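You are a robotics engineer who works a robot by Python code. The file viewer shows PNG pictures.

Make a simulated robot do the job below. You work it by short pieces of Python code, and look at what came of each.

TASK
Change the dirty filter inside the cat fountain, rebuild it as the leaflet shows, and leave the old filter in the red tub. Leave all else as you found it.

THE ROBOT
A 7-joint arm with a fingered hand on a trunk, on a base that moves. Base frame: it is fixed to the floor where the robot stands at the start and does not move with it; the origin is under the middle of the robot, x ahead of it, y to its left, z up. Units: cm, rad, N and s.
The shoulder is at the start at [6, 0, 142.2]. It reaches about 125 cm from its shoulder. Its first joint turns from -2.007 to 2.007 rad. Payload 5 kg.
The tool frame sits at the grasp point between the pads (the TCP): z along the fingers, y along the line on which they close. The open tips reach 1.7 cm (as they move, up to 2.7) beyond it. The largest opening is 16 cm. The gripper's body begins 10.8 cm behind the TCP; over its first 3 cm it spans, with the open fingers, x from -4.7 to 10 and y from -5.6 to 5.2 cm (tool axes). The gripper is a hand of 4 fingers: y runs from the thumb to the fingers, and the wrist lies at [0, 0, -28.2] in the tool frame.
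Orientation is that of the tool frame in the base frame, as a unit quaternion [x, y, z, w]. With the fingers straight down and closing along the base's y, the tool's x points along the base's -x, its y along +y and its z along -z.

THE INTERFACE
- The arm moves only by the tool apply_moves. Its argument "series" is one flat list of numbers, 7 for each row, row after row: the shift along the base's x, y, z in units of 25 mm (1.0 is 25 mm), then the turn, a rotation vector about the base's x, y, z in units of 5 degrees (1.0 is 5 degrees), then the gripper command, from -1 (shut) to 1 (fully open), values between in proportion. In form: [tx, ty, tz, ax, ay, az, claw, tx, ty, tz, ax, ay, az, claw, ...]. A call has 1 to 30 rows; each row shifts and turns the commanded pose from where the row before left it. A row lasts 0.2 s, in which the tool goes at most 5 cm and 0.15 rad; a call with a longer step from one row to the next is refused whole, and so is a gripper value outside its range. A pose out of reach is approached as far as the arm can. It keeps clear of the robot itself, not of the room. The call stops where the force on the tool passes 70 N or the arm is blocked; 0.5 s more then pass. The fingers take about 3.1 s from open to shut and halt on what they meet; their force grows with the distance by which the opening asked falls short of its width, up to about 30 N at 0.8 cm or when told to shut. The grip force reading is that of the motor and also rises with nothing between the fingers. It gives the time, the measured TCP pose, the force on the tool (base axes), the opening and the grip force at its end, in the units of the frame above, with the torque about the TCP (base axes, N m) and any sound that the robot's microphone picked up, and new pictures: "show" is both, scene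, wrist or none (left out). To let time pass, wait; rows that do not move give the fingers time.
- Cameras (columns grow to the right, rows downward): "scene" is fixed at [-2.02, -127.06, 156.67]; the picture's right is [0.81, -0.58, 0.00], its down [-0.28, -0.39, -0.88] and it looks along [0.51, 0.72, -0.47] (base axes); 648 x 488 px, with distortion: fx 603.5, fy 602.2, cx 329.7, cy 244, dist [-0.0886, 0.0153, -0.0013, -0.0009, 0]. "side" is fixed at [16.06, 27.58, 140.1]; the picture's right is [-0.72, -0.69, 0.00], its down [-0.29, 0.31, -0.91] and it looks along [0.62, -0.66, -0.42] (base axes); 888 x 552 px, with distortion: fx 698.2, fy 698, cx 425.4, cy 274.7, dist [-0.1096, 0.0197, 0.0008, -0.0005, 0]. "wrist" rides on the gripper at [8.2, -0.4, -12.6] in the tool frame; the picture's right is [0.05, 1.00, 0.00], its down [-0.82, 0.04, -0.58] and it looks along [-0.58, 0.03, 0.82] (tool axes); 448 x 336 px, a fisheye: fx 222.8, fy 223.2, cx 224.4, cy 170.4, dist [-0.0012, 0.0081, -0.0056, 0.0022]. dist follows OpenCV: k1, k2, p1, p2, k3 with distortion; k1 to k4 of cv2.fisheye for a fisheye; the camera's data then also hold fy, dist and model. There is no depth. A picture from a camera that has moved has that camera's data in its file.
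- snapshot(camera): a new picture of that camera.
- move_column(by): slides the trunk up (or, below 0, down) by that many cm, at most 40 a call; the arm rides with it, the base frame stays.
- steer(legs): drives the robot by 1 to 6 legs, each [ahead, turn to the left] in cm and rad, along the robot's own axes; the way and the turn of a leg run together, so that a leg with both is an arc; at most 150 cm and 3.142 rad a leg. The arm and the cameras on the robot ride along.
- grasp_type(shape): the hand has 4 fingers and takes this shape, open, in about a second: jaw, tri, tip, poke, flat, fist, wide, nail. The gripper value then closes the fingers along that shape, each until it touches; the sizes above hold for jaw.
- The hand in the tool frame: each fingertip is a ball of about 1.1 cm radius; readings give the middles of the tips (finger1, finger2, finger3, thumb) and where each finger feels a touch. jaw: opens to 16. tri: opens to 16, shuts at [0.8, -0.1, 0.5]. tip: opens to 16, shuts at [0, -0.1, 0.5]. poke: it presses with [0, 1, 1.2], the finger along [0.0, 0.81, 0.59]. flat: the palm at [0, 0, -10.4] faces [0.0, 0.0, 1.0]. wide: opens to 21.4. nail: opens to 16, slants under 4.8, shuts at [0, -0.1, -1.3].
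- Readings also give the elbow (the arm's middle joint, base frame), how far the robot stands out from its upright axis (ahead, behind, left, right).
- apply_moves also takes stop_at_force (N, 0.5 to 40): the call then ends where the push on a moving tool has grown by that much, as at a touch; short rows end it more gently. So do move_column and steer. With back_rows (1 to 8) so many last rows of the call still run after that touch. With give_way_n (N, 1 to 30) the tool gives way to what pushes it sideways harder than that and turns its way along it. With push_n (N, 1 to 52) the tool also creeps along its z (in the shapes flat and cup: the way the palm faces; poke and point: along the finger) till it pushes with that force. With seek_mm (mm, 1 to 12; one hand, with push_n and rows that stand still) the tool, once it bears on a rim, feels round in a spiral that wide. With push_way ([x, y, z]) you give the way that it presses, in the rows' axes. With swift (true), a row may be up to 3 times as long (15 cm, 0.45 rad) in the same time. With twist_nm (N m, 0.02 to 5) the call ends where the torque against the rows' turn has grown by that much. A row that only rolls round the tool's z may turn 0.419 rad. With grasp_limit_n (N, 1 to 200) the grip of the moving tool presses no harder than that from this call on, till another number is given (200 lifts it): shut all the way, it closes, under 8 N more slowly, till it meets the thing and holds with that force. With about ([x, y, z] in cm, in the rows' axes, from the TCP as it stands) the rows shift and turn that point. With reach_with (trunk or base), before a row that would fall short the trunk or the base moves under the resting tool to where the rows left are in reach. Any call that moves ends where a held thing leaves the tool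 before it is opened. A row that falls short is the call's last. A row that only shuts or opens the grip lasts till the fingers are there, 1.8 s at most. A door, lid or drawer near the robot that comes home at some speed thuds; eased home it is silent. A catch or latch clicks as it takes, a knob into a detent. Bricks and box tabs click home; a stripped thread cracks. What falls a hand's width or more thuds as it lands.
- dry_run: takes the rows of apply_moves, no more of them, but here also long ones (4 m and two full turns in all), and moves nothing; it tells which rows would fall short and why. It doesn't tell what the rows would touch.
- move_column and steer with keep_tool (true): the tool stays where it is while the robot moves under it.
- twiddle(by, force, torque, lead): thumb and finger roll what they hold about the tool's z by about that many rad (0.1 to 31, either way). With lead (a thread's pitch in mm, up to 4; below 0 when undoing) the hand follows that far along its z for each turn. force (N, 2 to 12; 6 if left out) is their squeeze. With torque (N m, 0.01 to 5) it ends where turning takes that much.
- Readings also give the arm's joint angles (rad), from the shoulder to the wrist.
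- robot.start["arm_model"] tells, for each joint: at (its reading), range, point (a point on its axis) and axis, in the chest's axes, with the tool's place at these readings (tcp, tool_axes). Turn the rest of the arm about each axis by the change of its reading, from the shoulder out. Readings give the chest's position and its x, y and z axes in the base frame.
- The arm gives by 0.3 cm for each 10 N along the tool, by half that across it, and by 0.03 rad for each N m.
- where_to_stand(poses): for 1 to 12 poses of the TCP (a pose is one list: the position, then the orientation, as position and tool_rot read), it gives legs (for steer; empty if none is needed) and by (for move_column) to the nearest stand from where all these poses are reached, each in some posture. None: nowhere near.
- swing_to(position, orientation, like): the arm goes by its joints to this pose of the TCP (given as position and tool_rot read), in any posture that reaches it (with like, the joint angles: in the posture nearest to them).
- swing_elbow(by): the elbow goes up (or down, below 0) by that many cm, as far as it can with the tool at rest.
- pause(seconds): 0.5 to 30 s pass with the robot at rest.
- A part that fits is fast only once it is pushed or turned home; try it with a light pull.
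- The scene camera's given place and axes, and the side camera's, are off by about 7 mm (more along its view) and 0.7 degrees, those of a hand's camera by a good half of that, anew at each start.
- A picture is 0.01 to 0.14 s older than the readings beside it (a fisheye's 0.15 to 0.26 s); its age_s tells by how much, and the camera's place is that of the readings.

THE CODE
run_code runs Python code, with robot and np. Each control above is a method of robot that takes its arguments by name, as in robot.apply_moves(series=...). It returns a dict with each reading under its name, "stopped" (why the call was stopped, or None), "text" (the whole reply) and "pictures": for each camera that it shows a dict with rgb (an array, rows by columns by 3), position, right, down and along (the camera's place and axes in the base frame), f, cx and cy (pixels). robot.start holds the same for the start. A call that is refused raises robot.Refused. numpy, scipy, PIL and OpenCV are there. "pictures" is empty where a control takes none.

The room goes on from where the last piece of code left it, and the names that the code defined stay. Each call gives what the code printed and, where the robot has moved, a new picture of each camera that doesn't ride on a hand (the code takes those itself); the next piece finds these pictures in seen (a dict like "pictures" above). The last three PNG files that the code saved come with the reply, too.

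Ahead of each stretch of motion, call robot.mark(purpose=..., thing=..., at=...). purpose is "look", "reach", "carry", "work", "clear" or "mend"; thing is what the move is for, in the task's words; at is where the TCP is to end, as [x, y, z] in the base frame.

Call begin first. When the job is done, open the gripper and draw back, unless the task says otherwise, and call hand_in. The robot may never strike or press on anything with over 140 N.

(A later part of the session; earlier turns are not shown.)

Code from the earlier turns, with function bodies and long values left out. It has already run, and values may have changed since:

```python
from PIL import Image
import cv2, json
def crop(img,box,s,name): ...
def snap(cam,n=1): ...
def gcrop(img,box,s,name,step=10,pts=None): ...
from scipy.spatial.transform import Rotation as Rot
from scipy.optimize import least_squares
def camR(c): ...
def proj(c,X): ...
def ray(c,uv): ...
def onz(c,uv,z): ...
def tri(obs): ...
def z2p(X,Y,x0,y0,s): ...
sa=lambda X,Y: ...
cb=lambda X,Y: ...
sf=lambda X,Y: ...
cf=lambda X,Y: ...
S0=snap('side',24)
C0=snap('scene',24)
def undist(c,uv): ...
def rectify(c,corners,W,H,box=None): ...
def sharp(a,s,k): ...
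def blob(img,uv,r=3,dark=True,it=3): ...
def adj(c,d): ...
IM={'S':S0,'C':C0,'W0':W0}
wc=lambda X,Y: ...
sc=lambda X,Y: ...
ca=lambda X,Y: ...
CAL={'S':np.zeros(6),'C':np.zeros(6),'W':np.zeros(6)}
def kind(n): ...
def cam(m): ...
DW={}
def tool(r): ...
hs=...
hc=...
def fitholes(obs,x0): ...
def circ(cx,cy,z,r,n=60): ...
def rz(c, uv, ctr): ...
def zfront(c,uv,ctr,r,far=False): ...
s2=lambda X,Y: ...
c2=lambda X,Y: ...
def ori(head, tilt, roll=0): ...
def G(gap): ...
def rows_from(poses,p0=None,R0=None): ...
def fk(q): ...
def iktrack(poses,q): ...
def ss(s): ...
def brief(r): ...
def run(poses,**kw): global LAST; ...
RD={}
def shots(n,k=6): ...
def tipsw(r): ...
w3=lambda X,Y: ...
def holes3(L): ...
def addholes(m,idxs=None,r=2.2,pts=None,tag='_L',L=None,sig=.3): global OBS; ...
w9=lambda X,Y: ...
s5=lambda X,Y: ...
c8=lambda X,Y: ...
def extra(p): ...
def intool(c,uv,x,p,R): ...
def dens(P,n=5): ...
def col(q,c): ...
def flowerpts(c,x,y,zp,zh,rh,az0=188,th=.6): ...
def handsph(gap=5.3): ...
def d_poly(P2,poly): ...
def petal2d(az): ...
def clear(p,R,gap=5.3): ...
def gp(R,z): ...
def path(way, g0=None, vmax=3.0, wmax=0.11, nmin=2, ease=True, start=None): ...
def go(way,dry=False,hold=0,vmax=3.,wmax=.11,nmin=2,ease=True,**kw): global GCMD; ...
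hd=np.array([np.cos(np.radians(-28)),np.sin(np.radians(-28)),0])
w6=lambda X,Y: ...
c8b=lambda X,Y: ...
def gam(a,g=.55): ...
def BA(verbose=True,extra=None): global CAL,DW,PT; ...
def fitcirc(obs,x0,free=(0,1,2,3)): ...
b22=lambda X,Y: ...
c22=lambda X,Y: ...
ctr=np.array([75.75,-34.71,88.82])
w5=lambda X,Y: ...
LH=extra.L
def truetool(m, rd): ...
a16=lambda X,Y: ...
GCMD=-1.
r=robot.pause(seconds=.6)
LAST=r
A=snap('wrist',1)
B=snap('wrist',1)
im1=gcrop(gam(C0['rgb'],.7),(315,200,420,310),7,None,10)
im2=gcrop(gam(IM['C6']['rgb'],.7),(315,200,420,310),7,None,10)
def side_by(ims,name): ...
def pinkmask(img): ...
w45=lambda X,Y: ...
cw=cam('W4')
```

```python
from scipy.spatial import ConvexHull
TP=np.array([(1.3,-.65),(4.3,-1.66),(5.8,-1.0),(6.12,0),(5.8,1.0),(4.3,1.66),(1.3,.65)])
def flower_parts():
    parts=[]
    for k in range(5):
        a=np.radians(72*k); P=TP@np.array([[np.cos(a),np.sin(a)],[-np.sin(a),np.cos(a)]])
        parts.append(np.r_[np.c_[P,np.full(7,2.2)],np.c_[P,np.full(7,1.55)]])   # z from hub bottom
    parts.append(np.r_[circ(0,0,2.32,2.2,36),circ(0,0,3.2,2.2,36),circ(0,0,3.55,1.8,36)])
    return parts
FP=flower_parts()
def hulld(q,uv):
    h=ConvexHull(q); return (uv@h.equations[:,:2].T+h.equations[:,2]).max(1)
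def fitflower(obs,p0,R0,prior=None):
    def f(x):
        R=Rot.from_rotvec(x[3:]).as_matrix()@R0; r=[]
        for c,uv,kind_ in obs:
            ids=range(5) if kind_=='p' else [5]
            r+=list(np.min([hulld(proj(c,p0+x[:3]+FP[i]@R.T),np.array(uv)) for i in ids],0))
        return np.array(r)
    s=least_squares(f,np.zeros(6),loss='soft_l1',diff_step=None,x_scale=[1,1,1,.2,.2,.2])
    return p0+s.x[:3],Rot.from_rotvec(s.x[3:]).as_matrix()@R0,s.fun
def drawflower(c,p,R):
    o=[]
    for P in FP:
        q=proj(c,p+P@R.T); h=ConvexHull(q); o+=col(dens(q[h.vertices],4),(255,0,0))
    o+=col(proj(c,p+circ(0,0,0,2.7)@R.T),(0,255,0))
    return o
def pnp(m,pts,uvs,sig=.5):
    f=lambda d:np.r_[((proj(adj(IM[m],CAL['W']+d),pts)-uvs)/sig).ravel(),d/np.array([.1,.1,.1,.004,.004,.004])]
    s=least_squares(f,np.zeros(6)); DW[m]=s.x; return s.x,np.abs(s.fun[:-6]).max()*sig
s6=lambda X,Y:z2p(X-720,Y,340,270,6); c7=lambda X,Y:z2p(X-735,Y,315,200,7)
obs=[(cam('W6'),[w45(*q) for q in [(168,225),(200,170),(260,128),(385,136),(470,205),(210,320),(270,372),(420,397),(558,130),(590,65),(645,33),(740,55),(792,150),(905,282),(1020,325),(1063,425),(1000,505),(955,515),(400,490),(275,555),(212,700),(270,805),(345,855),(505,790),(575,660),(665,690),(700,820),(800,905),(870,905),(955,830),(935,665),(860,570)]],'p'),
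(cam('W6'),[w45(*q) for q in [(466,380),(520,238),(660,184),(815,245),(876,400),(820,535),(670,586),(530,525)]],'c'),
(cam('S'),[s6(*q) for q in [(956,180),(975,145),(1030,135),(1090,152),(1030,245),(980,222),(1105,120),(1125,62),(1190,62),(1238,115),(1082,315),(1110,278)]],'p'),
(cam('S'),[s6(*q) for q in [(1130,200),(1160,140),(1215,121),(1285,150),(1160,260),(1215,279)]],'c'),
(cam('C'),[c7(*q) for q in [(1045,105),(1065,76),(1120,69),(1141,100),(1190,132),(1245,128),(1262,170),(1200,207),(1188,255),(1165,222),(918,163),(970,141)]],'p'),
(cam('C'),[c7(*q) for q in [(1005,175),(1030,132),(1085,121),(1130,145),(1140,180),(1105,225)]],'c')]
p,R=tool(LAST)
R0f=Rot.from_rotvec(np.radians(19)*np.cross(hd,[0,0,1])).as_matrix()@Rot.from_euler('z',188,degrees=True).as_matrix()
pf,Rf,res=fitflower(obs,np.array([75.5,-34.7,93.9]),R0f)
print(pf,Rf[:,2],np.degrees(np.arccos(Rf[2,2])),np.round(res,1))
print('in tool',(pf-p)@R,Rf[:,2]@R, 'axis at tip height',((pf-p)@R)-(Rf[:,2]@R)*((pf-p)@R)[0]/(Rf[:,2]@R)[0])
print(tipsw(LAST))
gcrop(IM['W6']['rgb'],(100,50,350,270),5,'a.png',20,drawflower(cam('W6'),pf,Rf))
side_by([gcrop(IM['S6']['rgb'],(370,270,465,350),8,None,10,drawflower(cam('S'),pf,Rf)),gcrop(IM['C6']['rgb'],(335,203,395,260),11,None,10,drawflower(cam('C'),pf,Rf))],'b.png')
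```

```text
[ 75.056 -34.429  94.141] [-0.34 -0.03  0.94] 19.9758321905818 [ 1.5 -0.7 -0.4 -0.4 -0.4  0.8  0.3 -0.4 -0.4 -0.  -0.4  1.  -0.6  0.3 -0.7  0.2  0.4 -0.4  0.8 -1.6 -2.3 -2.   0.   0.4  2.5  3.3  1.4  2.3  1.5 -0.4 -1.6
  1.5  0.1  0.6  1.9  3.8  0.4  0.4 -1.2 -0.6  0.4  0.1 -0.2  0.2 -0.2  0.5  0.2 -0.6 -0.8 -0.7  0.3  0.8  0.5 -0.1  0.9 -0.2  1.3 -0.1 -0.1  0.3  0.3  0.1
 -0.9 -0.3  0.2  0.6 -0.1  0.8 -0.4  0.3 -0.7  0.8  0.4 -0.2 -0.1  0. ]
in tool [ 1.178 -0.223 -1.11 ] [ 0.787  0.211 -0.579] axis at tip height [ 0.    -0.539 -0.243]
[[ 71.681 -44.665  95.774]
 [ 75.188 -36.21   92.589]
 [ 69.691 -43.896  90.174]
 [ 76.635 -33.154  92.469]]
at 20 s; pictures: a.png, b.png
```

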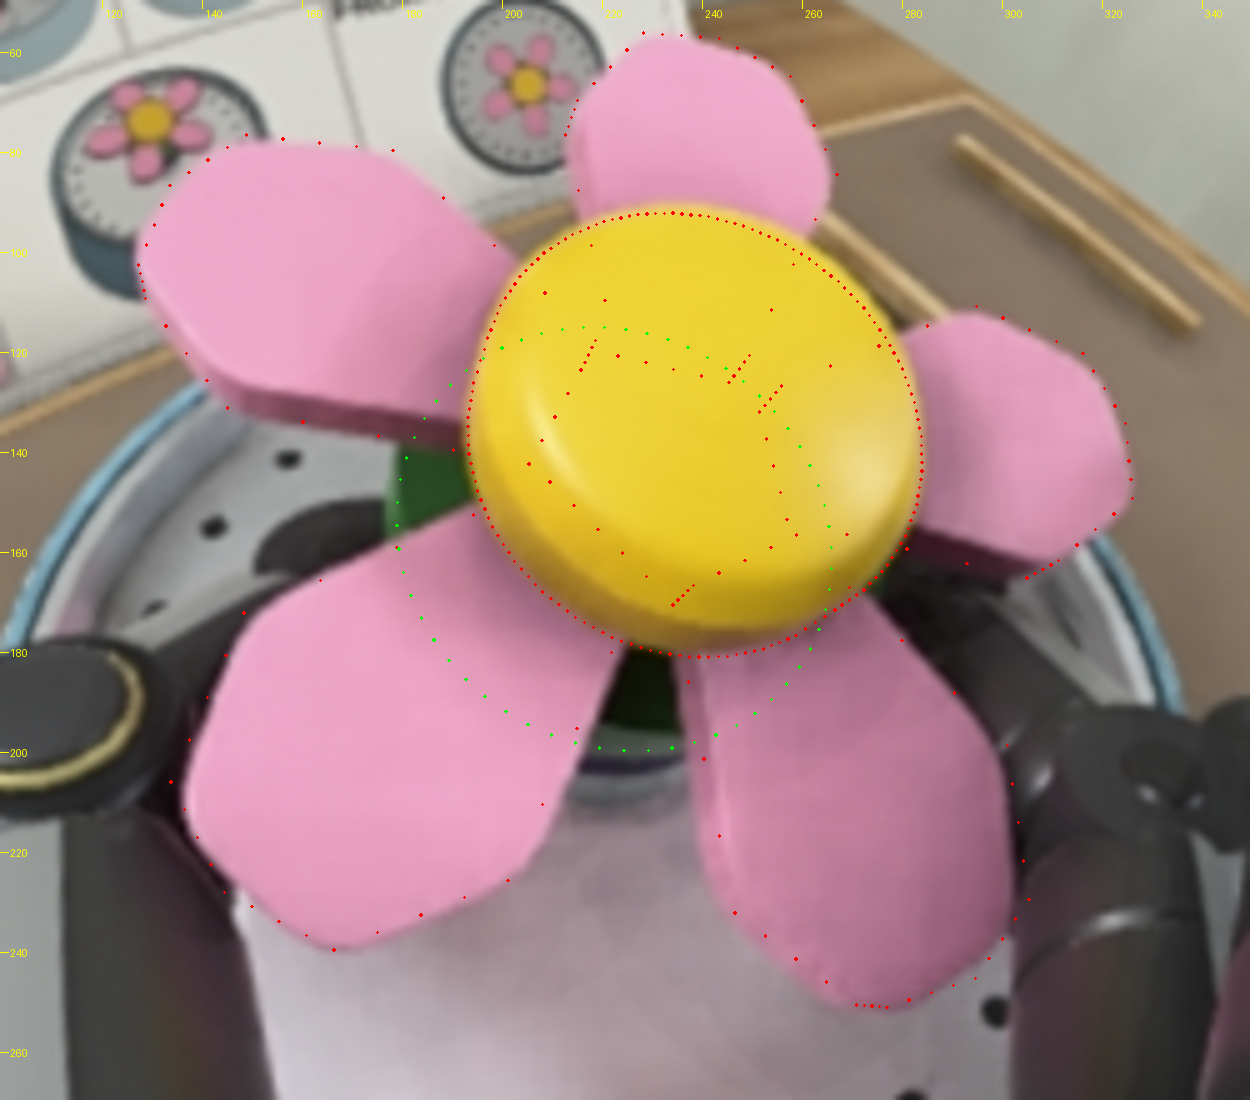

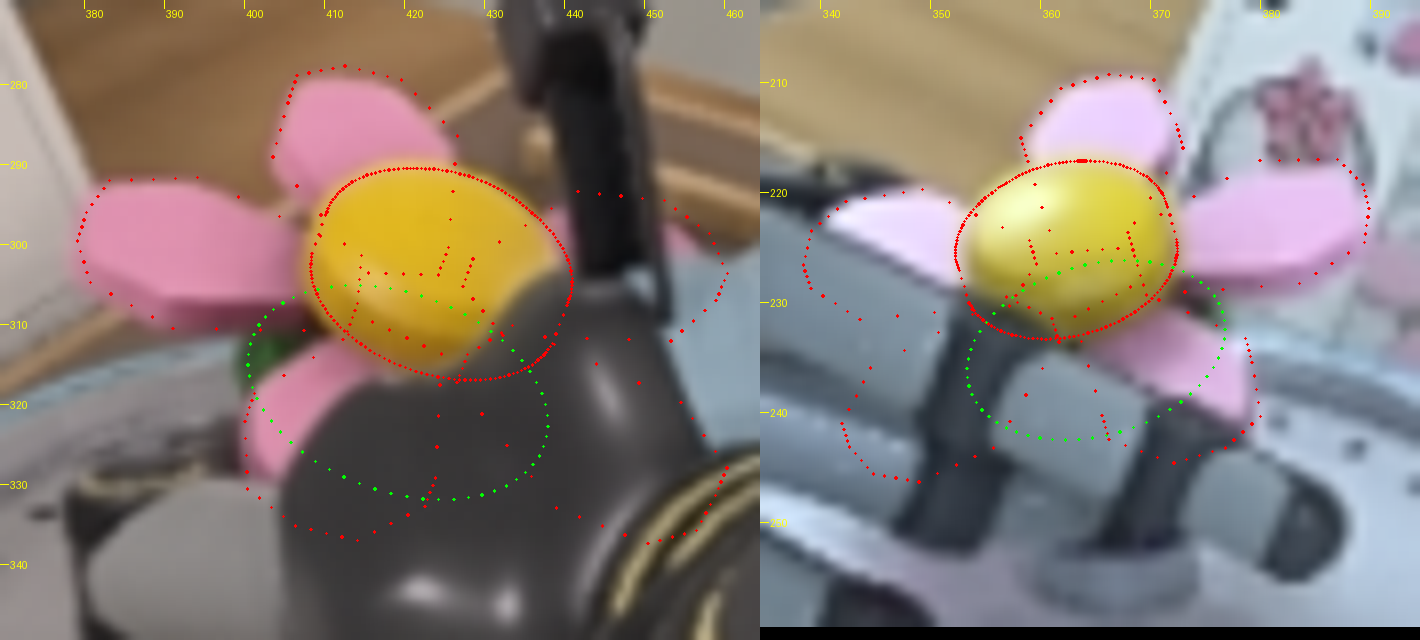

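```python
def shift(A,B,box):
    x0,y0,x1,y1=box
    a=A[y0:y1,x0:x1].astype(np.float32).mean(2); b=B[y0:y1,x0:x1].astype(np.float32).mean(2)
    Wm=np.eye(2,3,dtype=np.float32)
    cc,Wm=cv2.findTransformECC(a,b,Wm,cv2.MOTION_TRANSLATION,(3,100,1e-5),None,1); return Wm[:,2].round(2),round(cc,3)
print('bowl bottom C',shift(C0['rgb'],IM['C6']['rgb'],(322,285,415,310)))
print('bowl bottom S',shift(S0['rgb'],IM['S6']['rgb'],(342,400,450,440)))
print('bowl left S',shift(S0['rgb'],IM['S6']['rgb'],(341,335,350,375)))
q=proj(cam('S'),holes3(LH)); q2=proj(cam('C'),holes3(LH))
for uv in hs[2:6]: print('S',blob(IM['S6']['rgb'],uv+[0,1],2.5)-uv)
for uv in hc[5:]: print('C',blob(IM['C6']['rgb'],uv+[-1,0],2)-uv)
X=holes3(LH)[0]
for d in ([.1,0,0],[0,.1,0],[0,0,.1]): print(d,proj(cam('S'),ctr+d)-proj(cam('S'),ctr),proj(cam('C'),ctr+d)-proj(cam('C'),ctr))
c=cam('W6')
print(onz(c,z2p(450,697,195,170,20),90.12)-ctr, onz(c,z2p(440,828,195,170,20),88.82)-ctr)
print('W4 ring',onz(cam('W4'),w5(700,682),90.12)-ctr)
```

```text
bowl bottom C (array([-0.19,  0.48], dtype=float32), 0.954)
bowl bottom S (array([-0.13, -0.02], dtype=float32), 0.997)
bowl left S (array([-0.03,  0.16], dtype=float32), 0.99)
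S [0.005 0.826]
S [0.036 0.895]
S [0.169 0.971]
S [0.248 0.965]
C [-1.103 -0.118]
C [-1.059 -0.133]
C [-0.995 -0.075]
C [-0.896 -0.   ]
C [-0.772 -0.058]
[0.1, 0, 0] [[-0.503 -0.248]] [[ 0.339 -0.123]]
[0, 0.1, 0] [[-0.485  0.261]] [[-0.274 -0.175]]
[0, 0, 0.1] [[-0.002 -0.602]] [[ 0.016 -0.379]]
[-1.798  1.005  1.3  ] [-1.747  0.931  0.   ]
W4 ring [-1.699  0.648  1.3  ]
at 20 s; pictures: none, as the robot has not moved
```

```python
p,R=tool(LAST)
robot.mark(purpose='carry',thing='flower of the cat fountain',at=(p+[0,0,1.2]).tolist())
r=run([(p+[0,0,.2*i],R,-1.) for i in (1,2,3,4,5,6,6,6)],stop_at_force=5)
shots(7,4)
gcrop(gam(IM['W7']['rgb'],.7),(90,50,360,330),4,'a.png',20,drawflower(cam('W6'),pf,Rf))
side_by([gcrop(gam(IM['C6']['rgb'],.6),(335,200,400,270),11,None,5),gcrop(gam(IM['C7']['rgb'],.6),(335,200,400,270),11,None,5)],'b.png')
```

```text
stopped : stopped in row 4: the force on the tool changed by as much as was asked; the commanded pose now lies on the row's line, as far along as the tool got | t : 21.2 | position : [75.43, -34.81, 93.18] | tool_rot : [0.793, -0.185, 0.559, 0.153] | wrist_force : [-2.7, -1.7, 3.1] | torque : [-0.3, 0.18, 0.03] | finger_gap : 1.97 | grasp_force : 19.6 | fingertips : [[2.99, 10.46, 0.08], [-0.06, 1.31, 0.39], [-3.05, 10.26, 0.12], [-0.08, -2.13, 0.19]] | touch : [None, [-0.04, 0.74, 0.0], [-3.61, 9.7, 0.41], [-0.07, -1.14, 0.09]] | joint angles : [1.281, 1.772, 0.859, 1.841, -0.33, -1.143, 0.483] | joints allow a turn about the tool's z of : [0.349, -5.76] | chest position : [0.09, 0.06, 142.41] | stopped in row 4 : the force on the tool changed by as much as was asked; the commanded pose now lies on the row's line, as far along as the tool got | 
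  err to goal [-0.09  0.16 -0.69] [-0.36   0.112 -0.295]
at 21 s; pictures: scene, side, a.png, b.png
```

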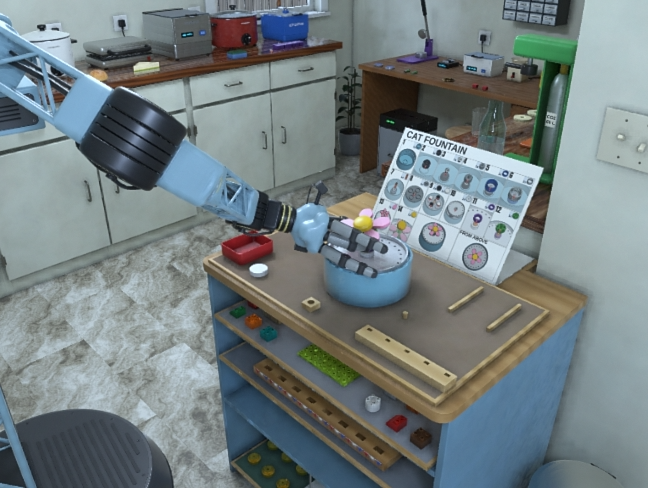

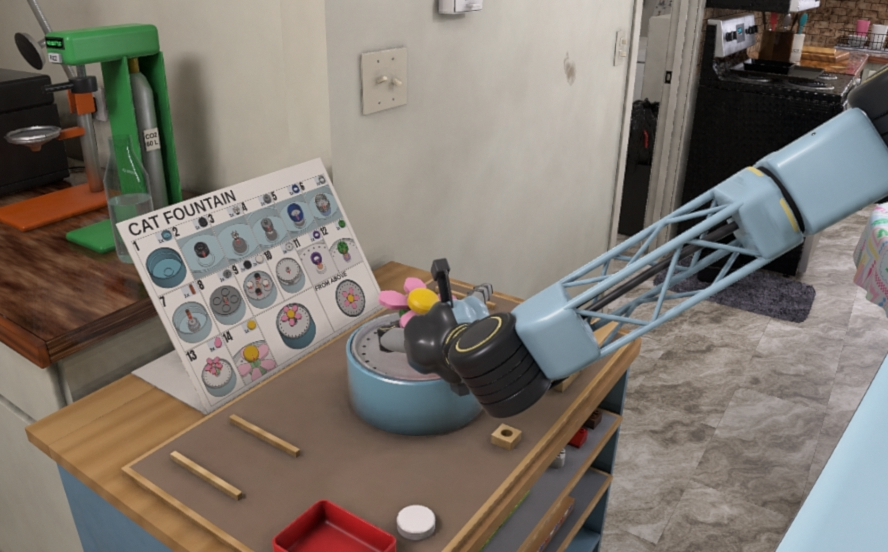

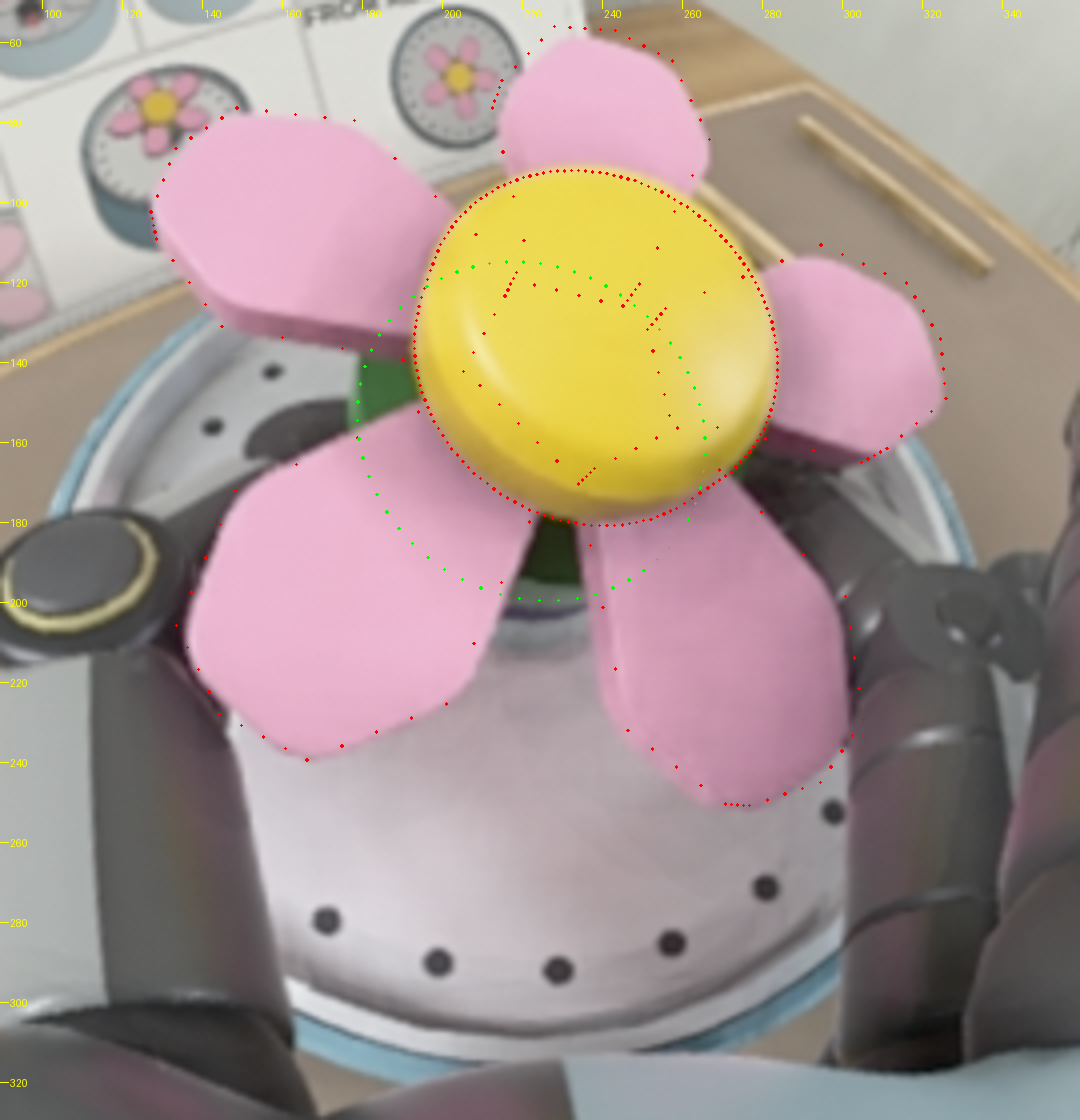

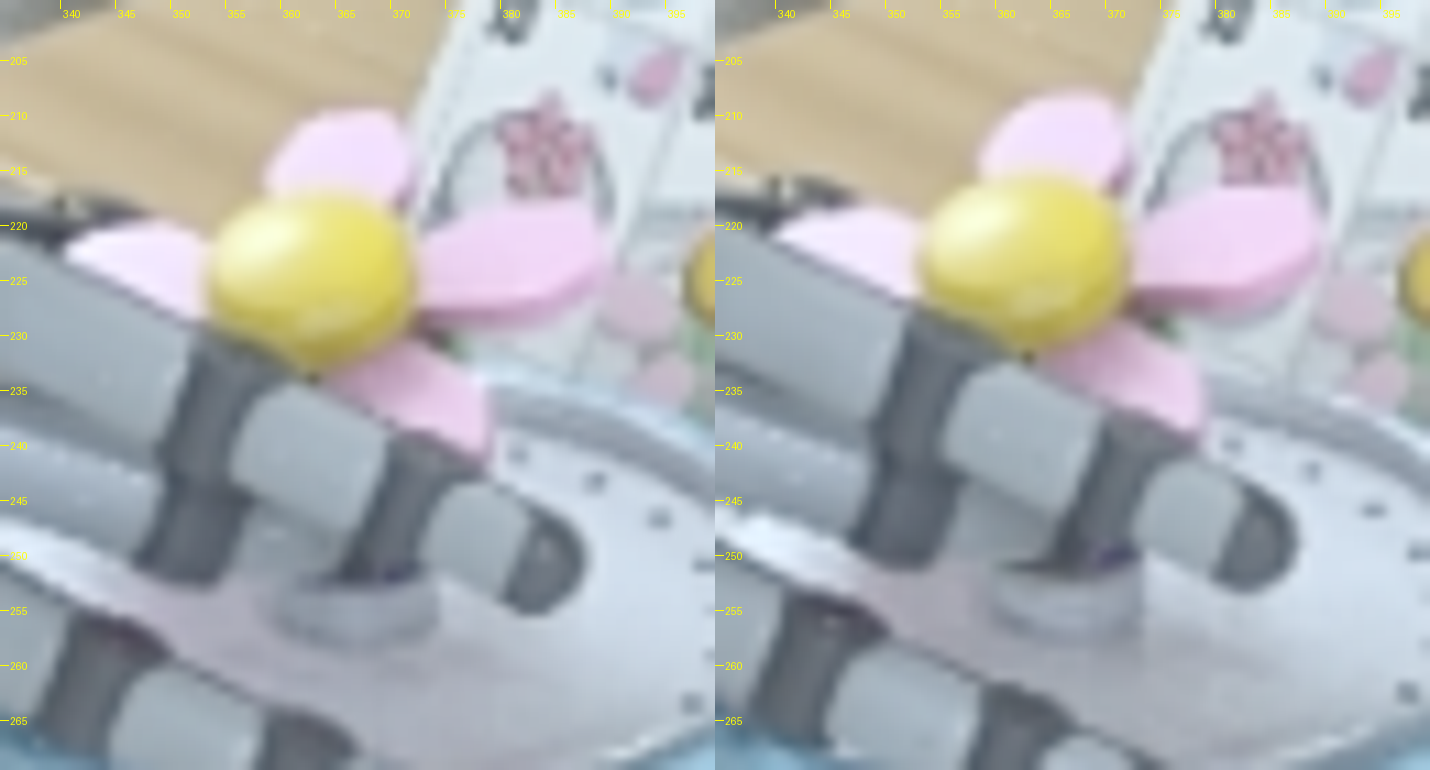

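```python
r=robot.pause(seconds=.5); LAST=r; brief(r); shots(7,6)
print('bowl bottom C',shift(C0['rgb'],IM['C7']['rgb'],(322,285,415,310)))
print('bowl bottom S',shift(S0['rgb'],IM['S7']['rgb'],(342,400,450,440)))
for uv in hs[2:6]: print('S',blob(IM['S7']['rgb'],uv+[0,-.5],2.5)-uv)
for uv in hc[5:]: print('C',blob(IM['C7']['rgb'],uv+[-1,-1],2)-uv)
p,R=tool(r)
for t in r['touch']:
    if t: X=p+R@np.array(t); print(X,np.linalg.norm(X[:2]-ctr[:2]))
side_by([gcrop(gam(IM['C6']['rgb'],.8),(315,200,420,310),7,None,10),gcrop(gam(IM['C7']['rgb'],.8),(315,200,420,310),7,None,10)],'b.png')
side_by([gcrop(gam(IM['S6']['rgb'],.8),(340,270,460,440),6,None,10),gcrop(gam(IM['S7']['rgb'],.8),(340,270,460,440),6,None,10)],'c.png')
```

```text
stopped : None | t : 21.7 | position : [75.4, -34.83, 93.19] | tool_rot : [0.793, -0.185, 0.561, 0.149] | wrist_force : [-1.5, -2.9, 4.9] | mean force : [-1.63, -1.64, 3.86] | torque : [-0.4, 0.23, 0.01] | finger_gap : 1.97 | grasp_force : 19.9 | fingertips : [[2.99, 10.46, 0.08], [-0.06, 1.31, 0.39], [-3.05, 10.26, 0.12], [-0.08, -2.13, 0.19]] | touch : [None, [-0.03, 0.81, 0.08], [-3.59, 9.72, 0.4], [-0.1, -1.16, 0.12]] | joint angles : [1.285, 1.773, 0.859, 1.841, -0.337, -1.141, 0.489] | chest position : [0.07, 0.05, 142.39] | 
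bowl bottom C (array([-0.17,  0.42], dtype=float32), 0.96)
bowl bottom S (array([-0.15,  0.01], dtype=float32), 0.997)
S [ 0.446 -0.624]
S [ 0.325 -0.594]
S [ 0.554 -0.071]
S [ 0.517 -0.026]
C [-0.421 -2.445]
C [-1.188 -0.926]
C [-1.031 -1.245]
C [-1.111 -1.186]
C [-0.874 -0.892]
[ 75.085 -35.58   93.159] 1.095520192283811
[ 70.172 -43.177  89.947] 10.139421960359032
[ 76.004 -33.842  93.023] 0.9048944750260837
at 22 s; pictures: scene, side, b.png, c.png
```

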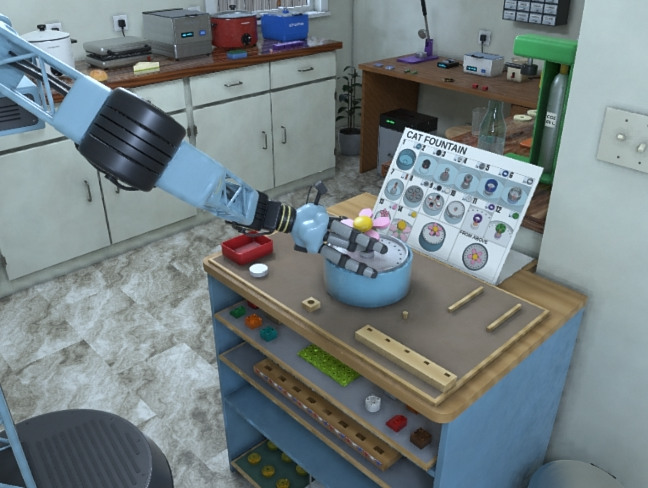

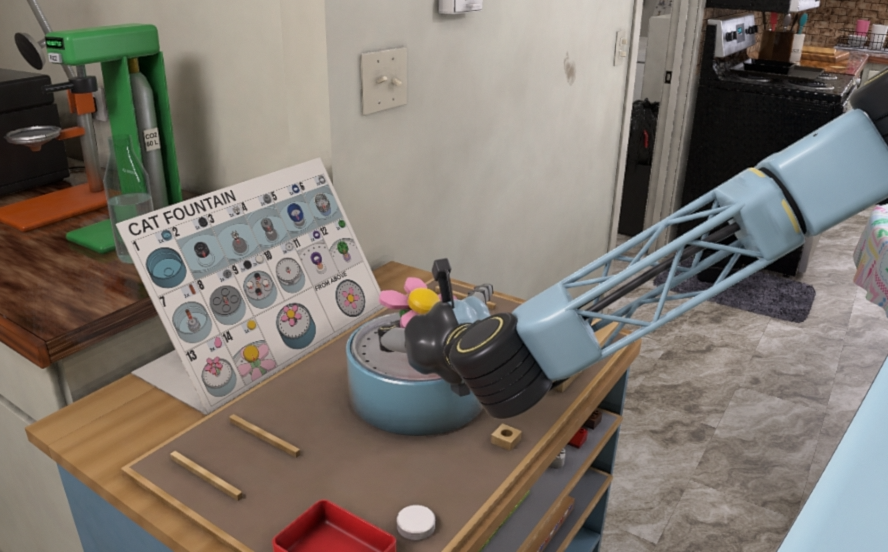

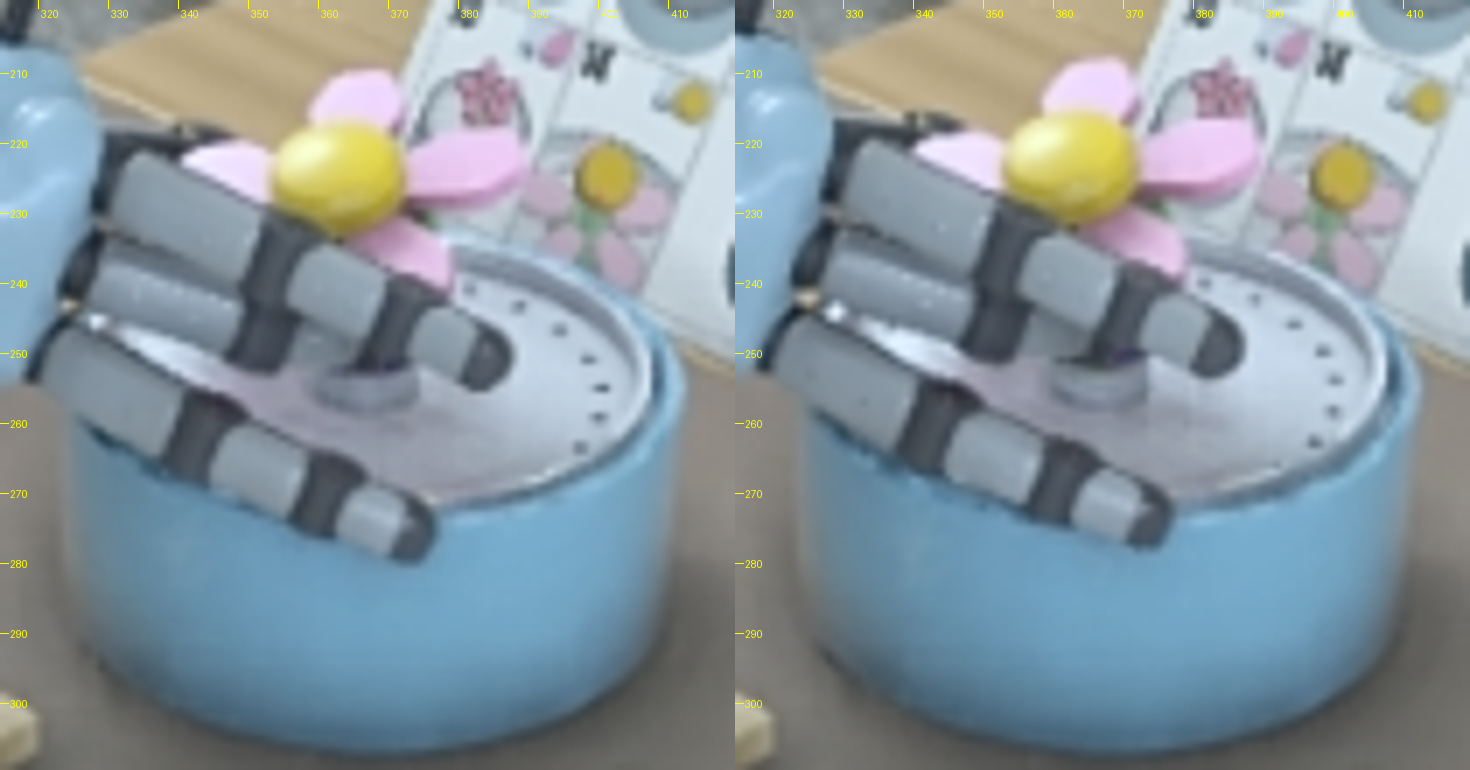

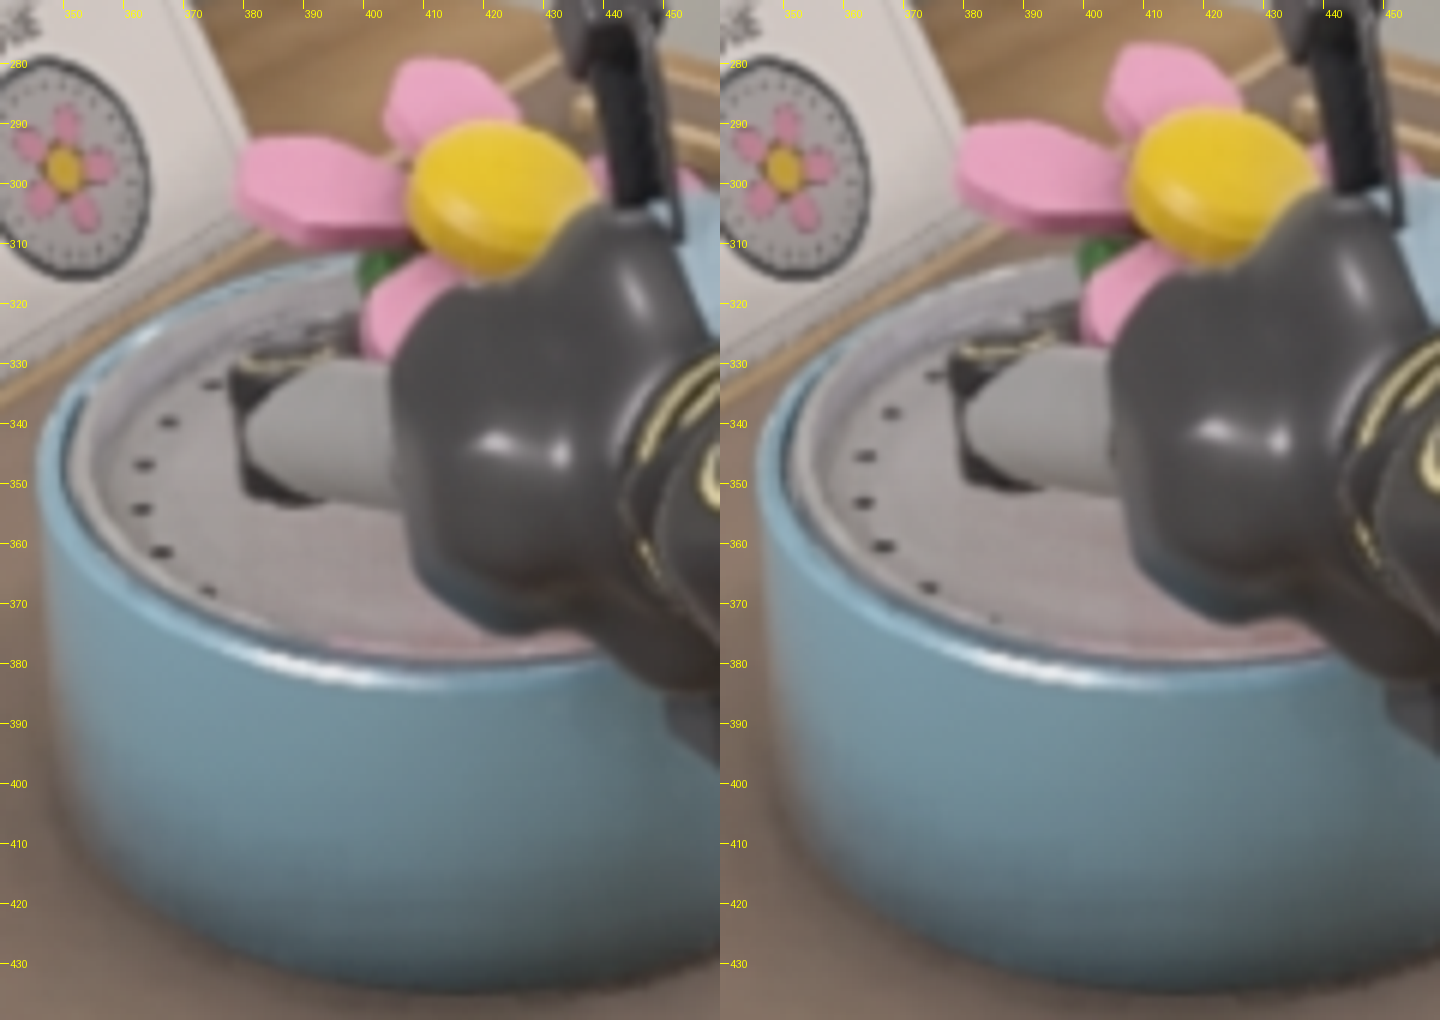

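```python
p,R=tool(LAST); cw=cam('W7')
gcrop(gam(IM['W7']['rgb'],.5),(70,130,370,270),4.6,'a.png',10)
d=np.abs(IM['W7']['rgb'].astype(float)-IM['W6']['rgb']).mean(2)
gcrop(np.repeat(np.clip(d*4,0,255).astype(np.uint8)[...,None],3,2),(70,40,370,320),3.5,'b.png',20)
for n,q,x in [('th pip',(108,192),1.5),('f2 pip',(333,204),1.4),('th dip',(172,158),1.25)]:
    print(n,intool(cw,np.array(q,float),x,p,R))
p4,R4=tool(RD[4]); c4=adj(IM['W4'],CAL['W'])
for n,q,x in [('th pip',(82,199),1.5),('f2 pip',(363,211),1.4),('th dip',(134.5,160),1.25),('f2 dip',(327,169.5),1.2)]:
    print('open7.5',n,intool(c4,np.array(q,float),x,p4,R4))
```

```text
th pip [ 1.5   -5.616 -5.355]
f2 pip [ 1.4    4.83  -5.325]
th dip [ 1.25  -3.225 -1.953]
open7.5 th pip [ 1.5   -6.793 -5.87 ]
open7.5 f2 pip [ 1.4    6.525 -5.673]
open7.5 th dip [ 1.25  -5.37  -2.178]
open7.5 f2 dip [ 1.2    5.916 -1.955]
at 22 s; pictures: a.png, b.png
```

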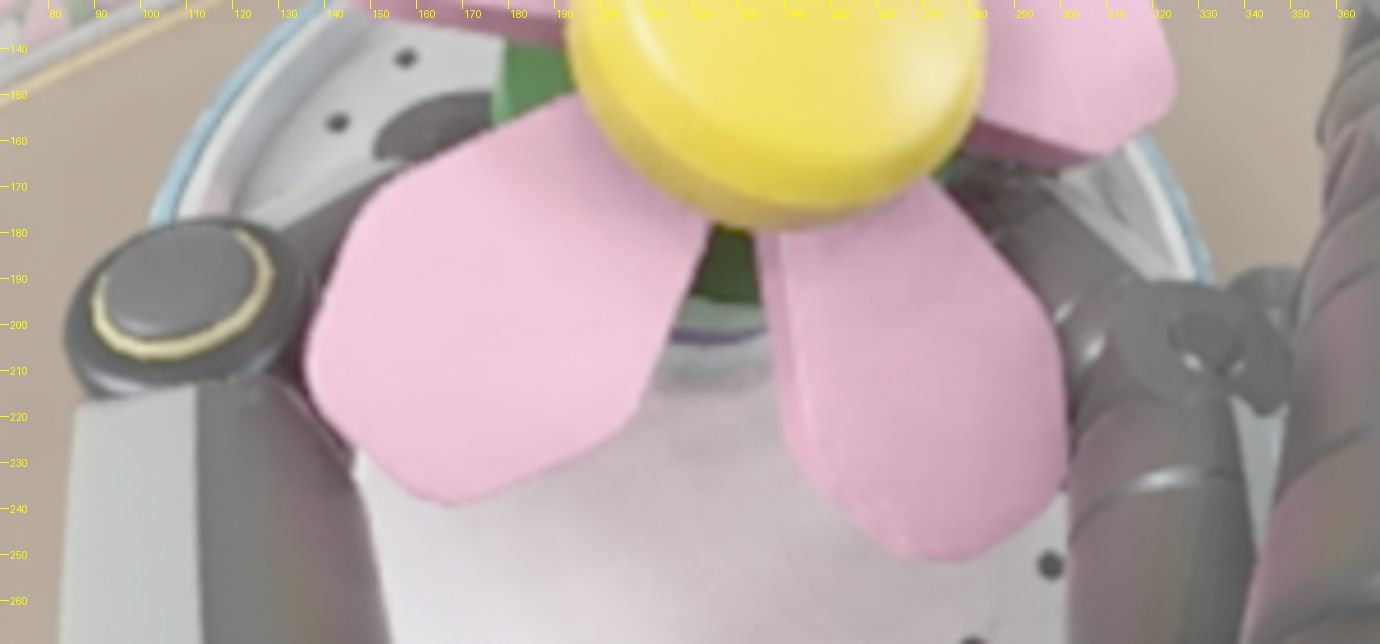

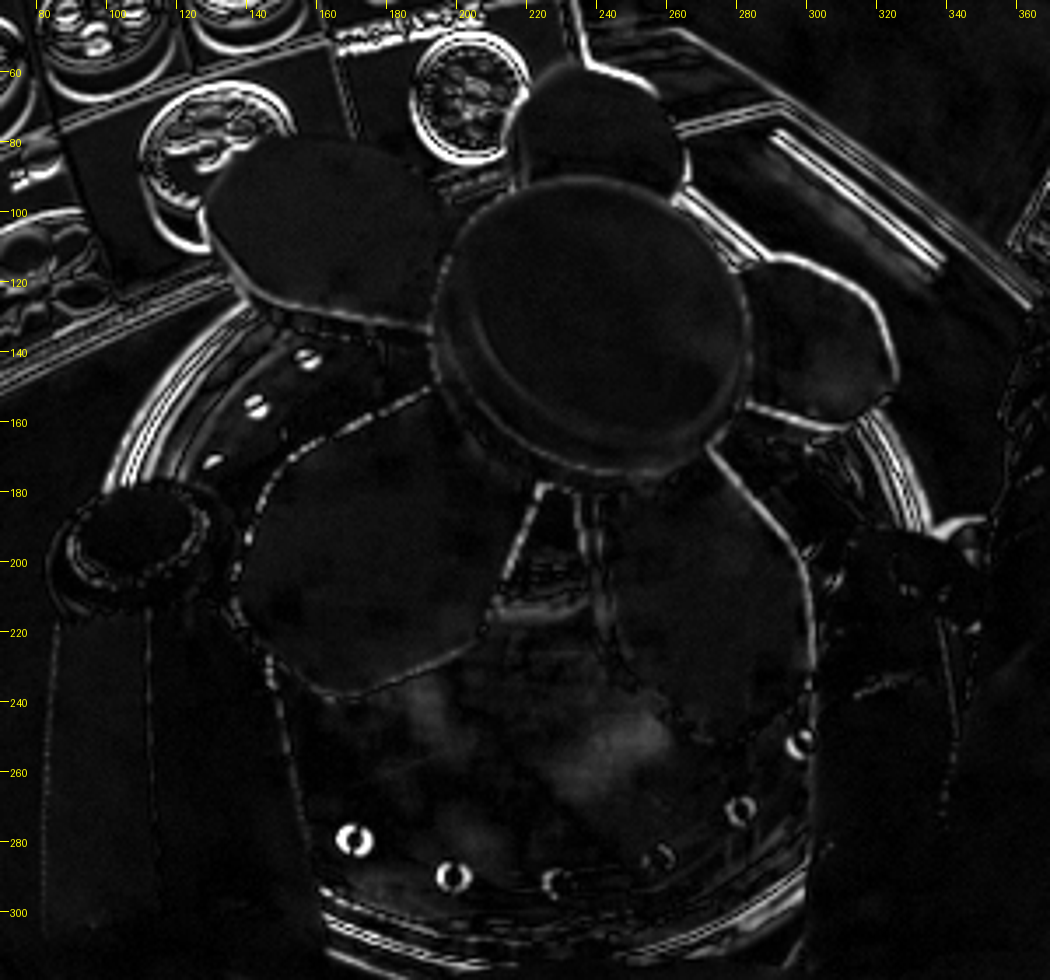

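```python
p6,R6=np.array([75.52,-34.97,92.67]),Rot.from_quat([0.794,-0.185,0.56,0.149]).as_matrix()
ptf=(pf-p6)@R6; Rtf=R6.T@Rf
PETL=[]
for k in range(5):
    a=np.radians(72*k); PETL.append(TP@np.array([[np.cos(a),np.sin(a)],[-np.sin(a),np.cos(a)]]))
def chain(c,n=12): return np.concatenate([np.linspace(np.r_[c[i][0],c[i][1]],np.r_[c[i+1][0],c[i+1][1]],n) for i in range(len(c)-1)])
CH={'f2':chain([((0,1.31,.39),1.1),((0,2.67,-1.77),1.15),((0,4.83,-5.2),1.25),((0,3.9,-11),1.3)]),'th':chain([((0,-2.13,.19),1.3),((0,-3.2,-1.85),1.3),((0,-5.6,-5.3),1.45),((0,-4.4,-11),1.5)])}
for n,S in CH.items():
    L=(S[:,:3]-ptf)@Rtf
    dh=np.hypot(np.maximum(np.hypot(L[:,0],L[:,1])-2.68,0),np.maximum(np.maximum(-L[:,2],L[:,2]-1.45),0))-S[:,3]
    i=dh.argmin(); print(n,'hub',dh[i].round(2),S[i,:3],L[i])
    for k,q in enumerate(PETL):
        dp=np.hypot(d_poly(L[:,:2],q),np.maximum(np.maximum(1.55-L[:,2],L[:,2]-2.2),0))-S[:,3]; i=dp.argmin()
        if dp[i]<1.2: print(n,'petal',k,dp[i].round(2),S[i,:3],L[i])
for k,q in enumerate(PETL): print(k,(ptf+np.c_[q,np.full(7,1.87)]@Rtf.T)[[1,2,4,5]].round(2).tolist())
print(ptf,Rtf)
```

```text
f2 hub -0.83 [ 0.     2.423 -1.377] [ 2.235  1.85  -0.215]
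f2 petal 0 -0.97 [ 0.     3.848 -3.641] [4.369 1.825 1.397]
f2 petal 1 0.47 [ 0.     2.866 -2.082] [2.899 1.842 0.287]
th hub -0.1 [ 0.   -3.2  -1.85] [-0.388 -3.062 -1.127]
th petal 4 0.06 [ 0.    -5.491 -5.818] [ 0.871 -7.076  0.689]
0 [[-0.18, 1.02, -5.73], [-0.96, 2.35, -6.3], [-0.62, 4.01, -5.24], [0.38, 3.78, -3.96]]
1 [[1.54, 4.64, -2.08], [1.91, 5.91, -1.11], [3.14, 5.43, 0.39], [3.58, 3.86, 0.41]]
2 [[4.79, 2.08, 1.41], [5.8, 1.54, 2.59], [6.22, -0.41, 2.45], [5.49, -1.16, 1.18]]
3 [[5.09, -3.12, -0.08], [5.34, -4.72, -0.32], [4.36, -5.45, -1.91], [3.48, -4.33, -2.71]]
4 [[2.02, -3.77, -4.49], [1.16, -4.22, -5.82], [0.14, -2.72, -6.66], [0.32, -1.29, -5.89]]
[ 1.178 -0.223 -1.11 ] [[-0.593  0.17   0.787]
 [ 0.518  0.829  0.211]
 [-0.617  0.533 -0.579]]
at 22 s; pictures: none, as the robot has not moved
```

```python
p,R=tool(LAST)
q=p+np.array([.33,-.22,-.52])
robot.mark(purpose='mend',thing='pipe and flower of the cat fountain',at=q.tolist())
r=run([(p+(q-p)*s,R,-1.) for s in (.2,.4,.6,.8,1,1,1)],stop_at_force=9)
def lidstate(n):
    print('bowl',shift(S0['rgb'],IM['S%d'%n]['rgb'],(342,400,450,440)))
    print('S',[(blob(IM['S%d'%n]['rgb'],uv,2.5)-uv).round(1).tolist() for uv in hs[2:6]])
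    print('C',[(blob(IM['C%d'%n]['rgb'],uv,2)-uv).round(1).tolist() for uv in hc[5:]])
shots(8,4); lidstate(8)
gcrop(gam(IM['W8']['rgb'],.7),(90,50,360,330),4,'a.png',20,drawflower(cam('W6'),pf,Rf))
```

```text
stopped : None | t : 23.3 | position : [75.67, -35.09, 92.49] | tool_rot : [0.793, -0.184, 0.558, 0.157] | wrist_force : [-3.5, -0.3, 7.9] | mean force : [-3.58, -0.85, 7.52] | torque : [-0.66, 0.52, -0.17] | finger_gap : 1.97 | grasp_force : 20.0 | fingertips : [[3.07, 10.4, 0.03], [-0.06, 1.31, 0.39], [-3.04, 10.44, 0.05], [-0.08, -2.13, 0.19]] | touch : [None, [0.0, 0.71, 0.08], [-3.47, 9.7, 0.01], [-0.08, -1.18, 0.12]] | joint angles : [1.272, 1.777, 0.859, 1.827, -0.326, -1.148, 0.48] | joints allow a turn about the tool's z of : [0.349, -5.76] | chest position : [0.04, 0.08, 142.4] | 
  err to goal [-0.06 -0.04 -0.18] [-0.728  0.46  -0.475]
bowl (array([-0.15, -0.  ], dtype=float32), 0.997)
S [[0.3, 0.5], [0.3, 0.3], [0.4, 0.6], [0.3, 0.8]]
C [[-0.3, 0.1], [-0.6, 0.0], [-0.5, 0.0], [-0.5, -0.0], [-0.3, 0.1]]
at 23 s; pictures: scene, side, a.png
```

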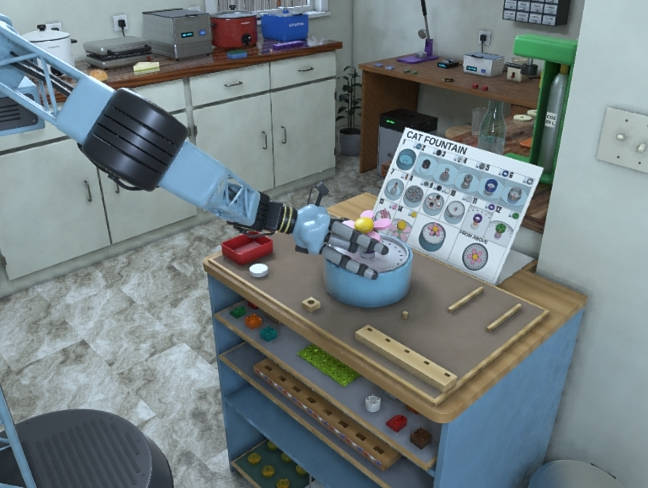

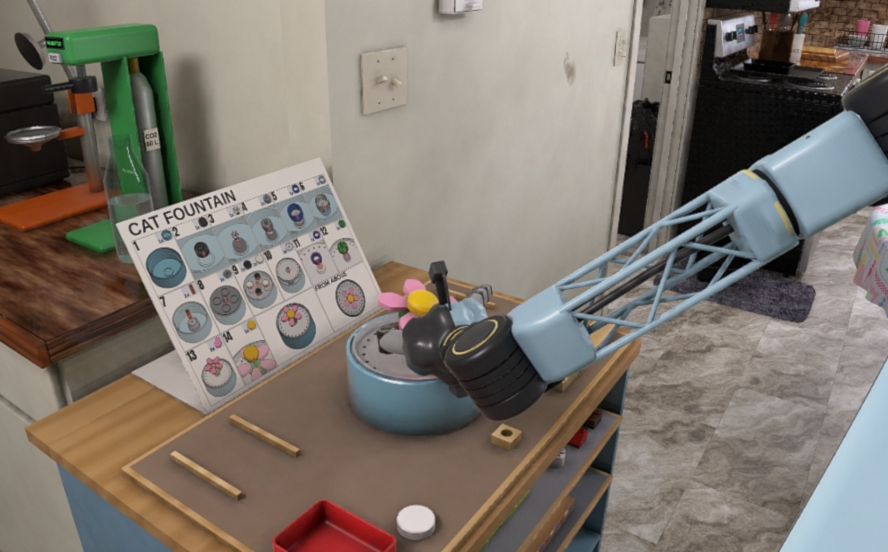

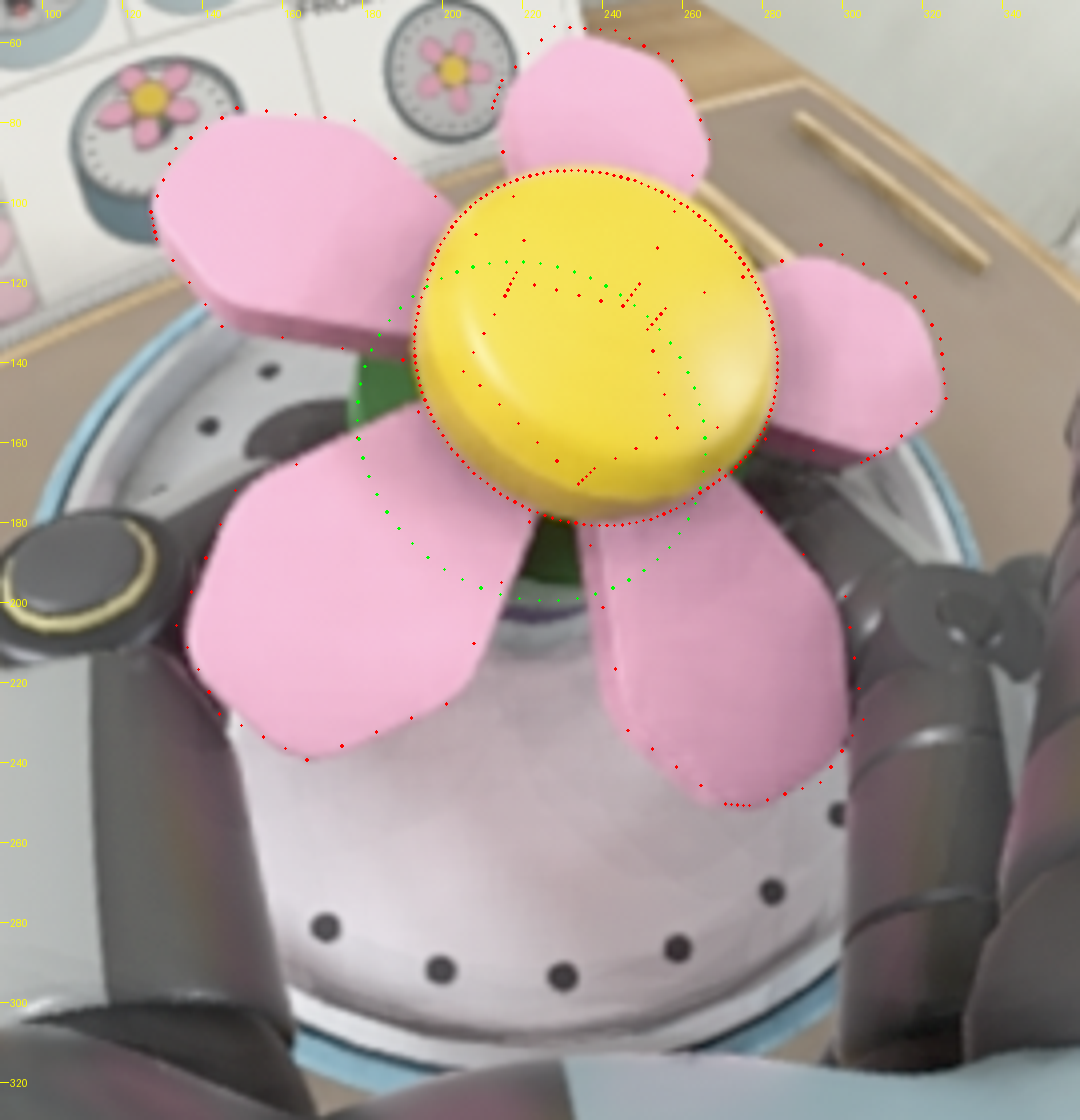

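```python
def still(g,n=3,**kw):
    global LAST,GCMD
    r=robot.apply_moves(series=[0,0,0,0,0,0,g]*n,**kw); LAST=r; GCMD=g; brief(r); return r
r=still(-1.,4,grasp_limit_n=9)
r=robot.pause(seconds=.5); LAST=r; brief(r)
shots(9,4); lidstate(9)
gcrop(gam(IM['W9']['rgb'],.7),(90,50,360,330),4,'a.png',20,drawflower(cam('W6'),pf,Rf))
```

```text
stopped : None | t : 24.3 | position : [75.67, -35.1, 92.5] | tool_rot : [0.793, -0.184, 0.558, 0.157] | wrist_force : [-3.3, -1.1, 7.3] | mean force : [-3.0, -1.08, 8.04] | torque : [-0.63, 0.5, -0.17] | finger_gap : 1.91 | grasp_force : 9.7 | fingertips : [[3.07, 10.4, 0.03], [-0.05, 1.39, 0.41], [-3.04, 10.44, 0.05], [0.01, -2.11, 0.3]] | touch : [None, [0.05, 0.9, 0.15], [-3.47, 9.71, -0.07], [-0.22, -1.19, 0.18]] | joint angles : [1.272, 1.777, 0.859, 1.827, -0.328, -1.148, 0.482] | joints allow a turn about the tool's z of : [0.349, -5.76] | chest position : [0.04, 0.08, 142.39] | 
stopped : None | t : 24.8 | position : [75.67, -35.09, 92.5] | tool_rot : [0.793, -0.184, 0.558, 0.157] | wrist_force : [-3.2, -1.1, 7.3] | mean force : [-2.97, -0.66, 7.86] | torque : [-0.66, 0.52, -0.19] | finger_gap : 1.9 | grasp_force : 8.3 | fingertips : [[3.07, 10.4, 0.03], [-0.05, 1.39, 0.41], [-3.04, 10.44, 0.05], [0.01, -2.11, 0.3]] | touch : [None, [-0.06, 0.9, 0.02], [-3.59, 9.7, -0.02], [-0.17, -1.2, 0.16]] | joint angles : [1.272, 1.777, 0.859, 1.827, -0.328, -1.148, 0.482] | chest position : [0.04, 0.08, 142.39] | 
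bowl (array([-0.18,  0.  ], dtype=float32), 0.996)
S [[0.2, 0.4], [0.2, 0.3], [0.2, 0.3], [0.2, 0.6]]
C [[-0.3, 0.1], [-0.4, 0.0], [-0.4, 0.0], [-0.4, -0.0], [-0.2, 0.0]]
at 25 s; pictures: scene, side, a.png
```

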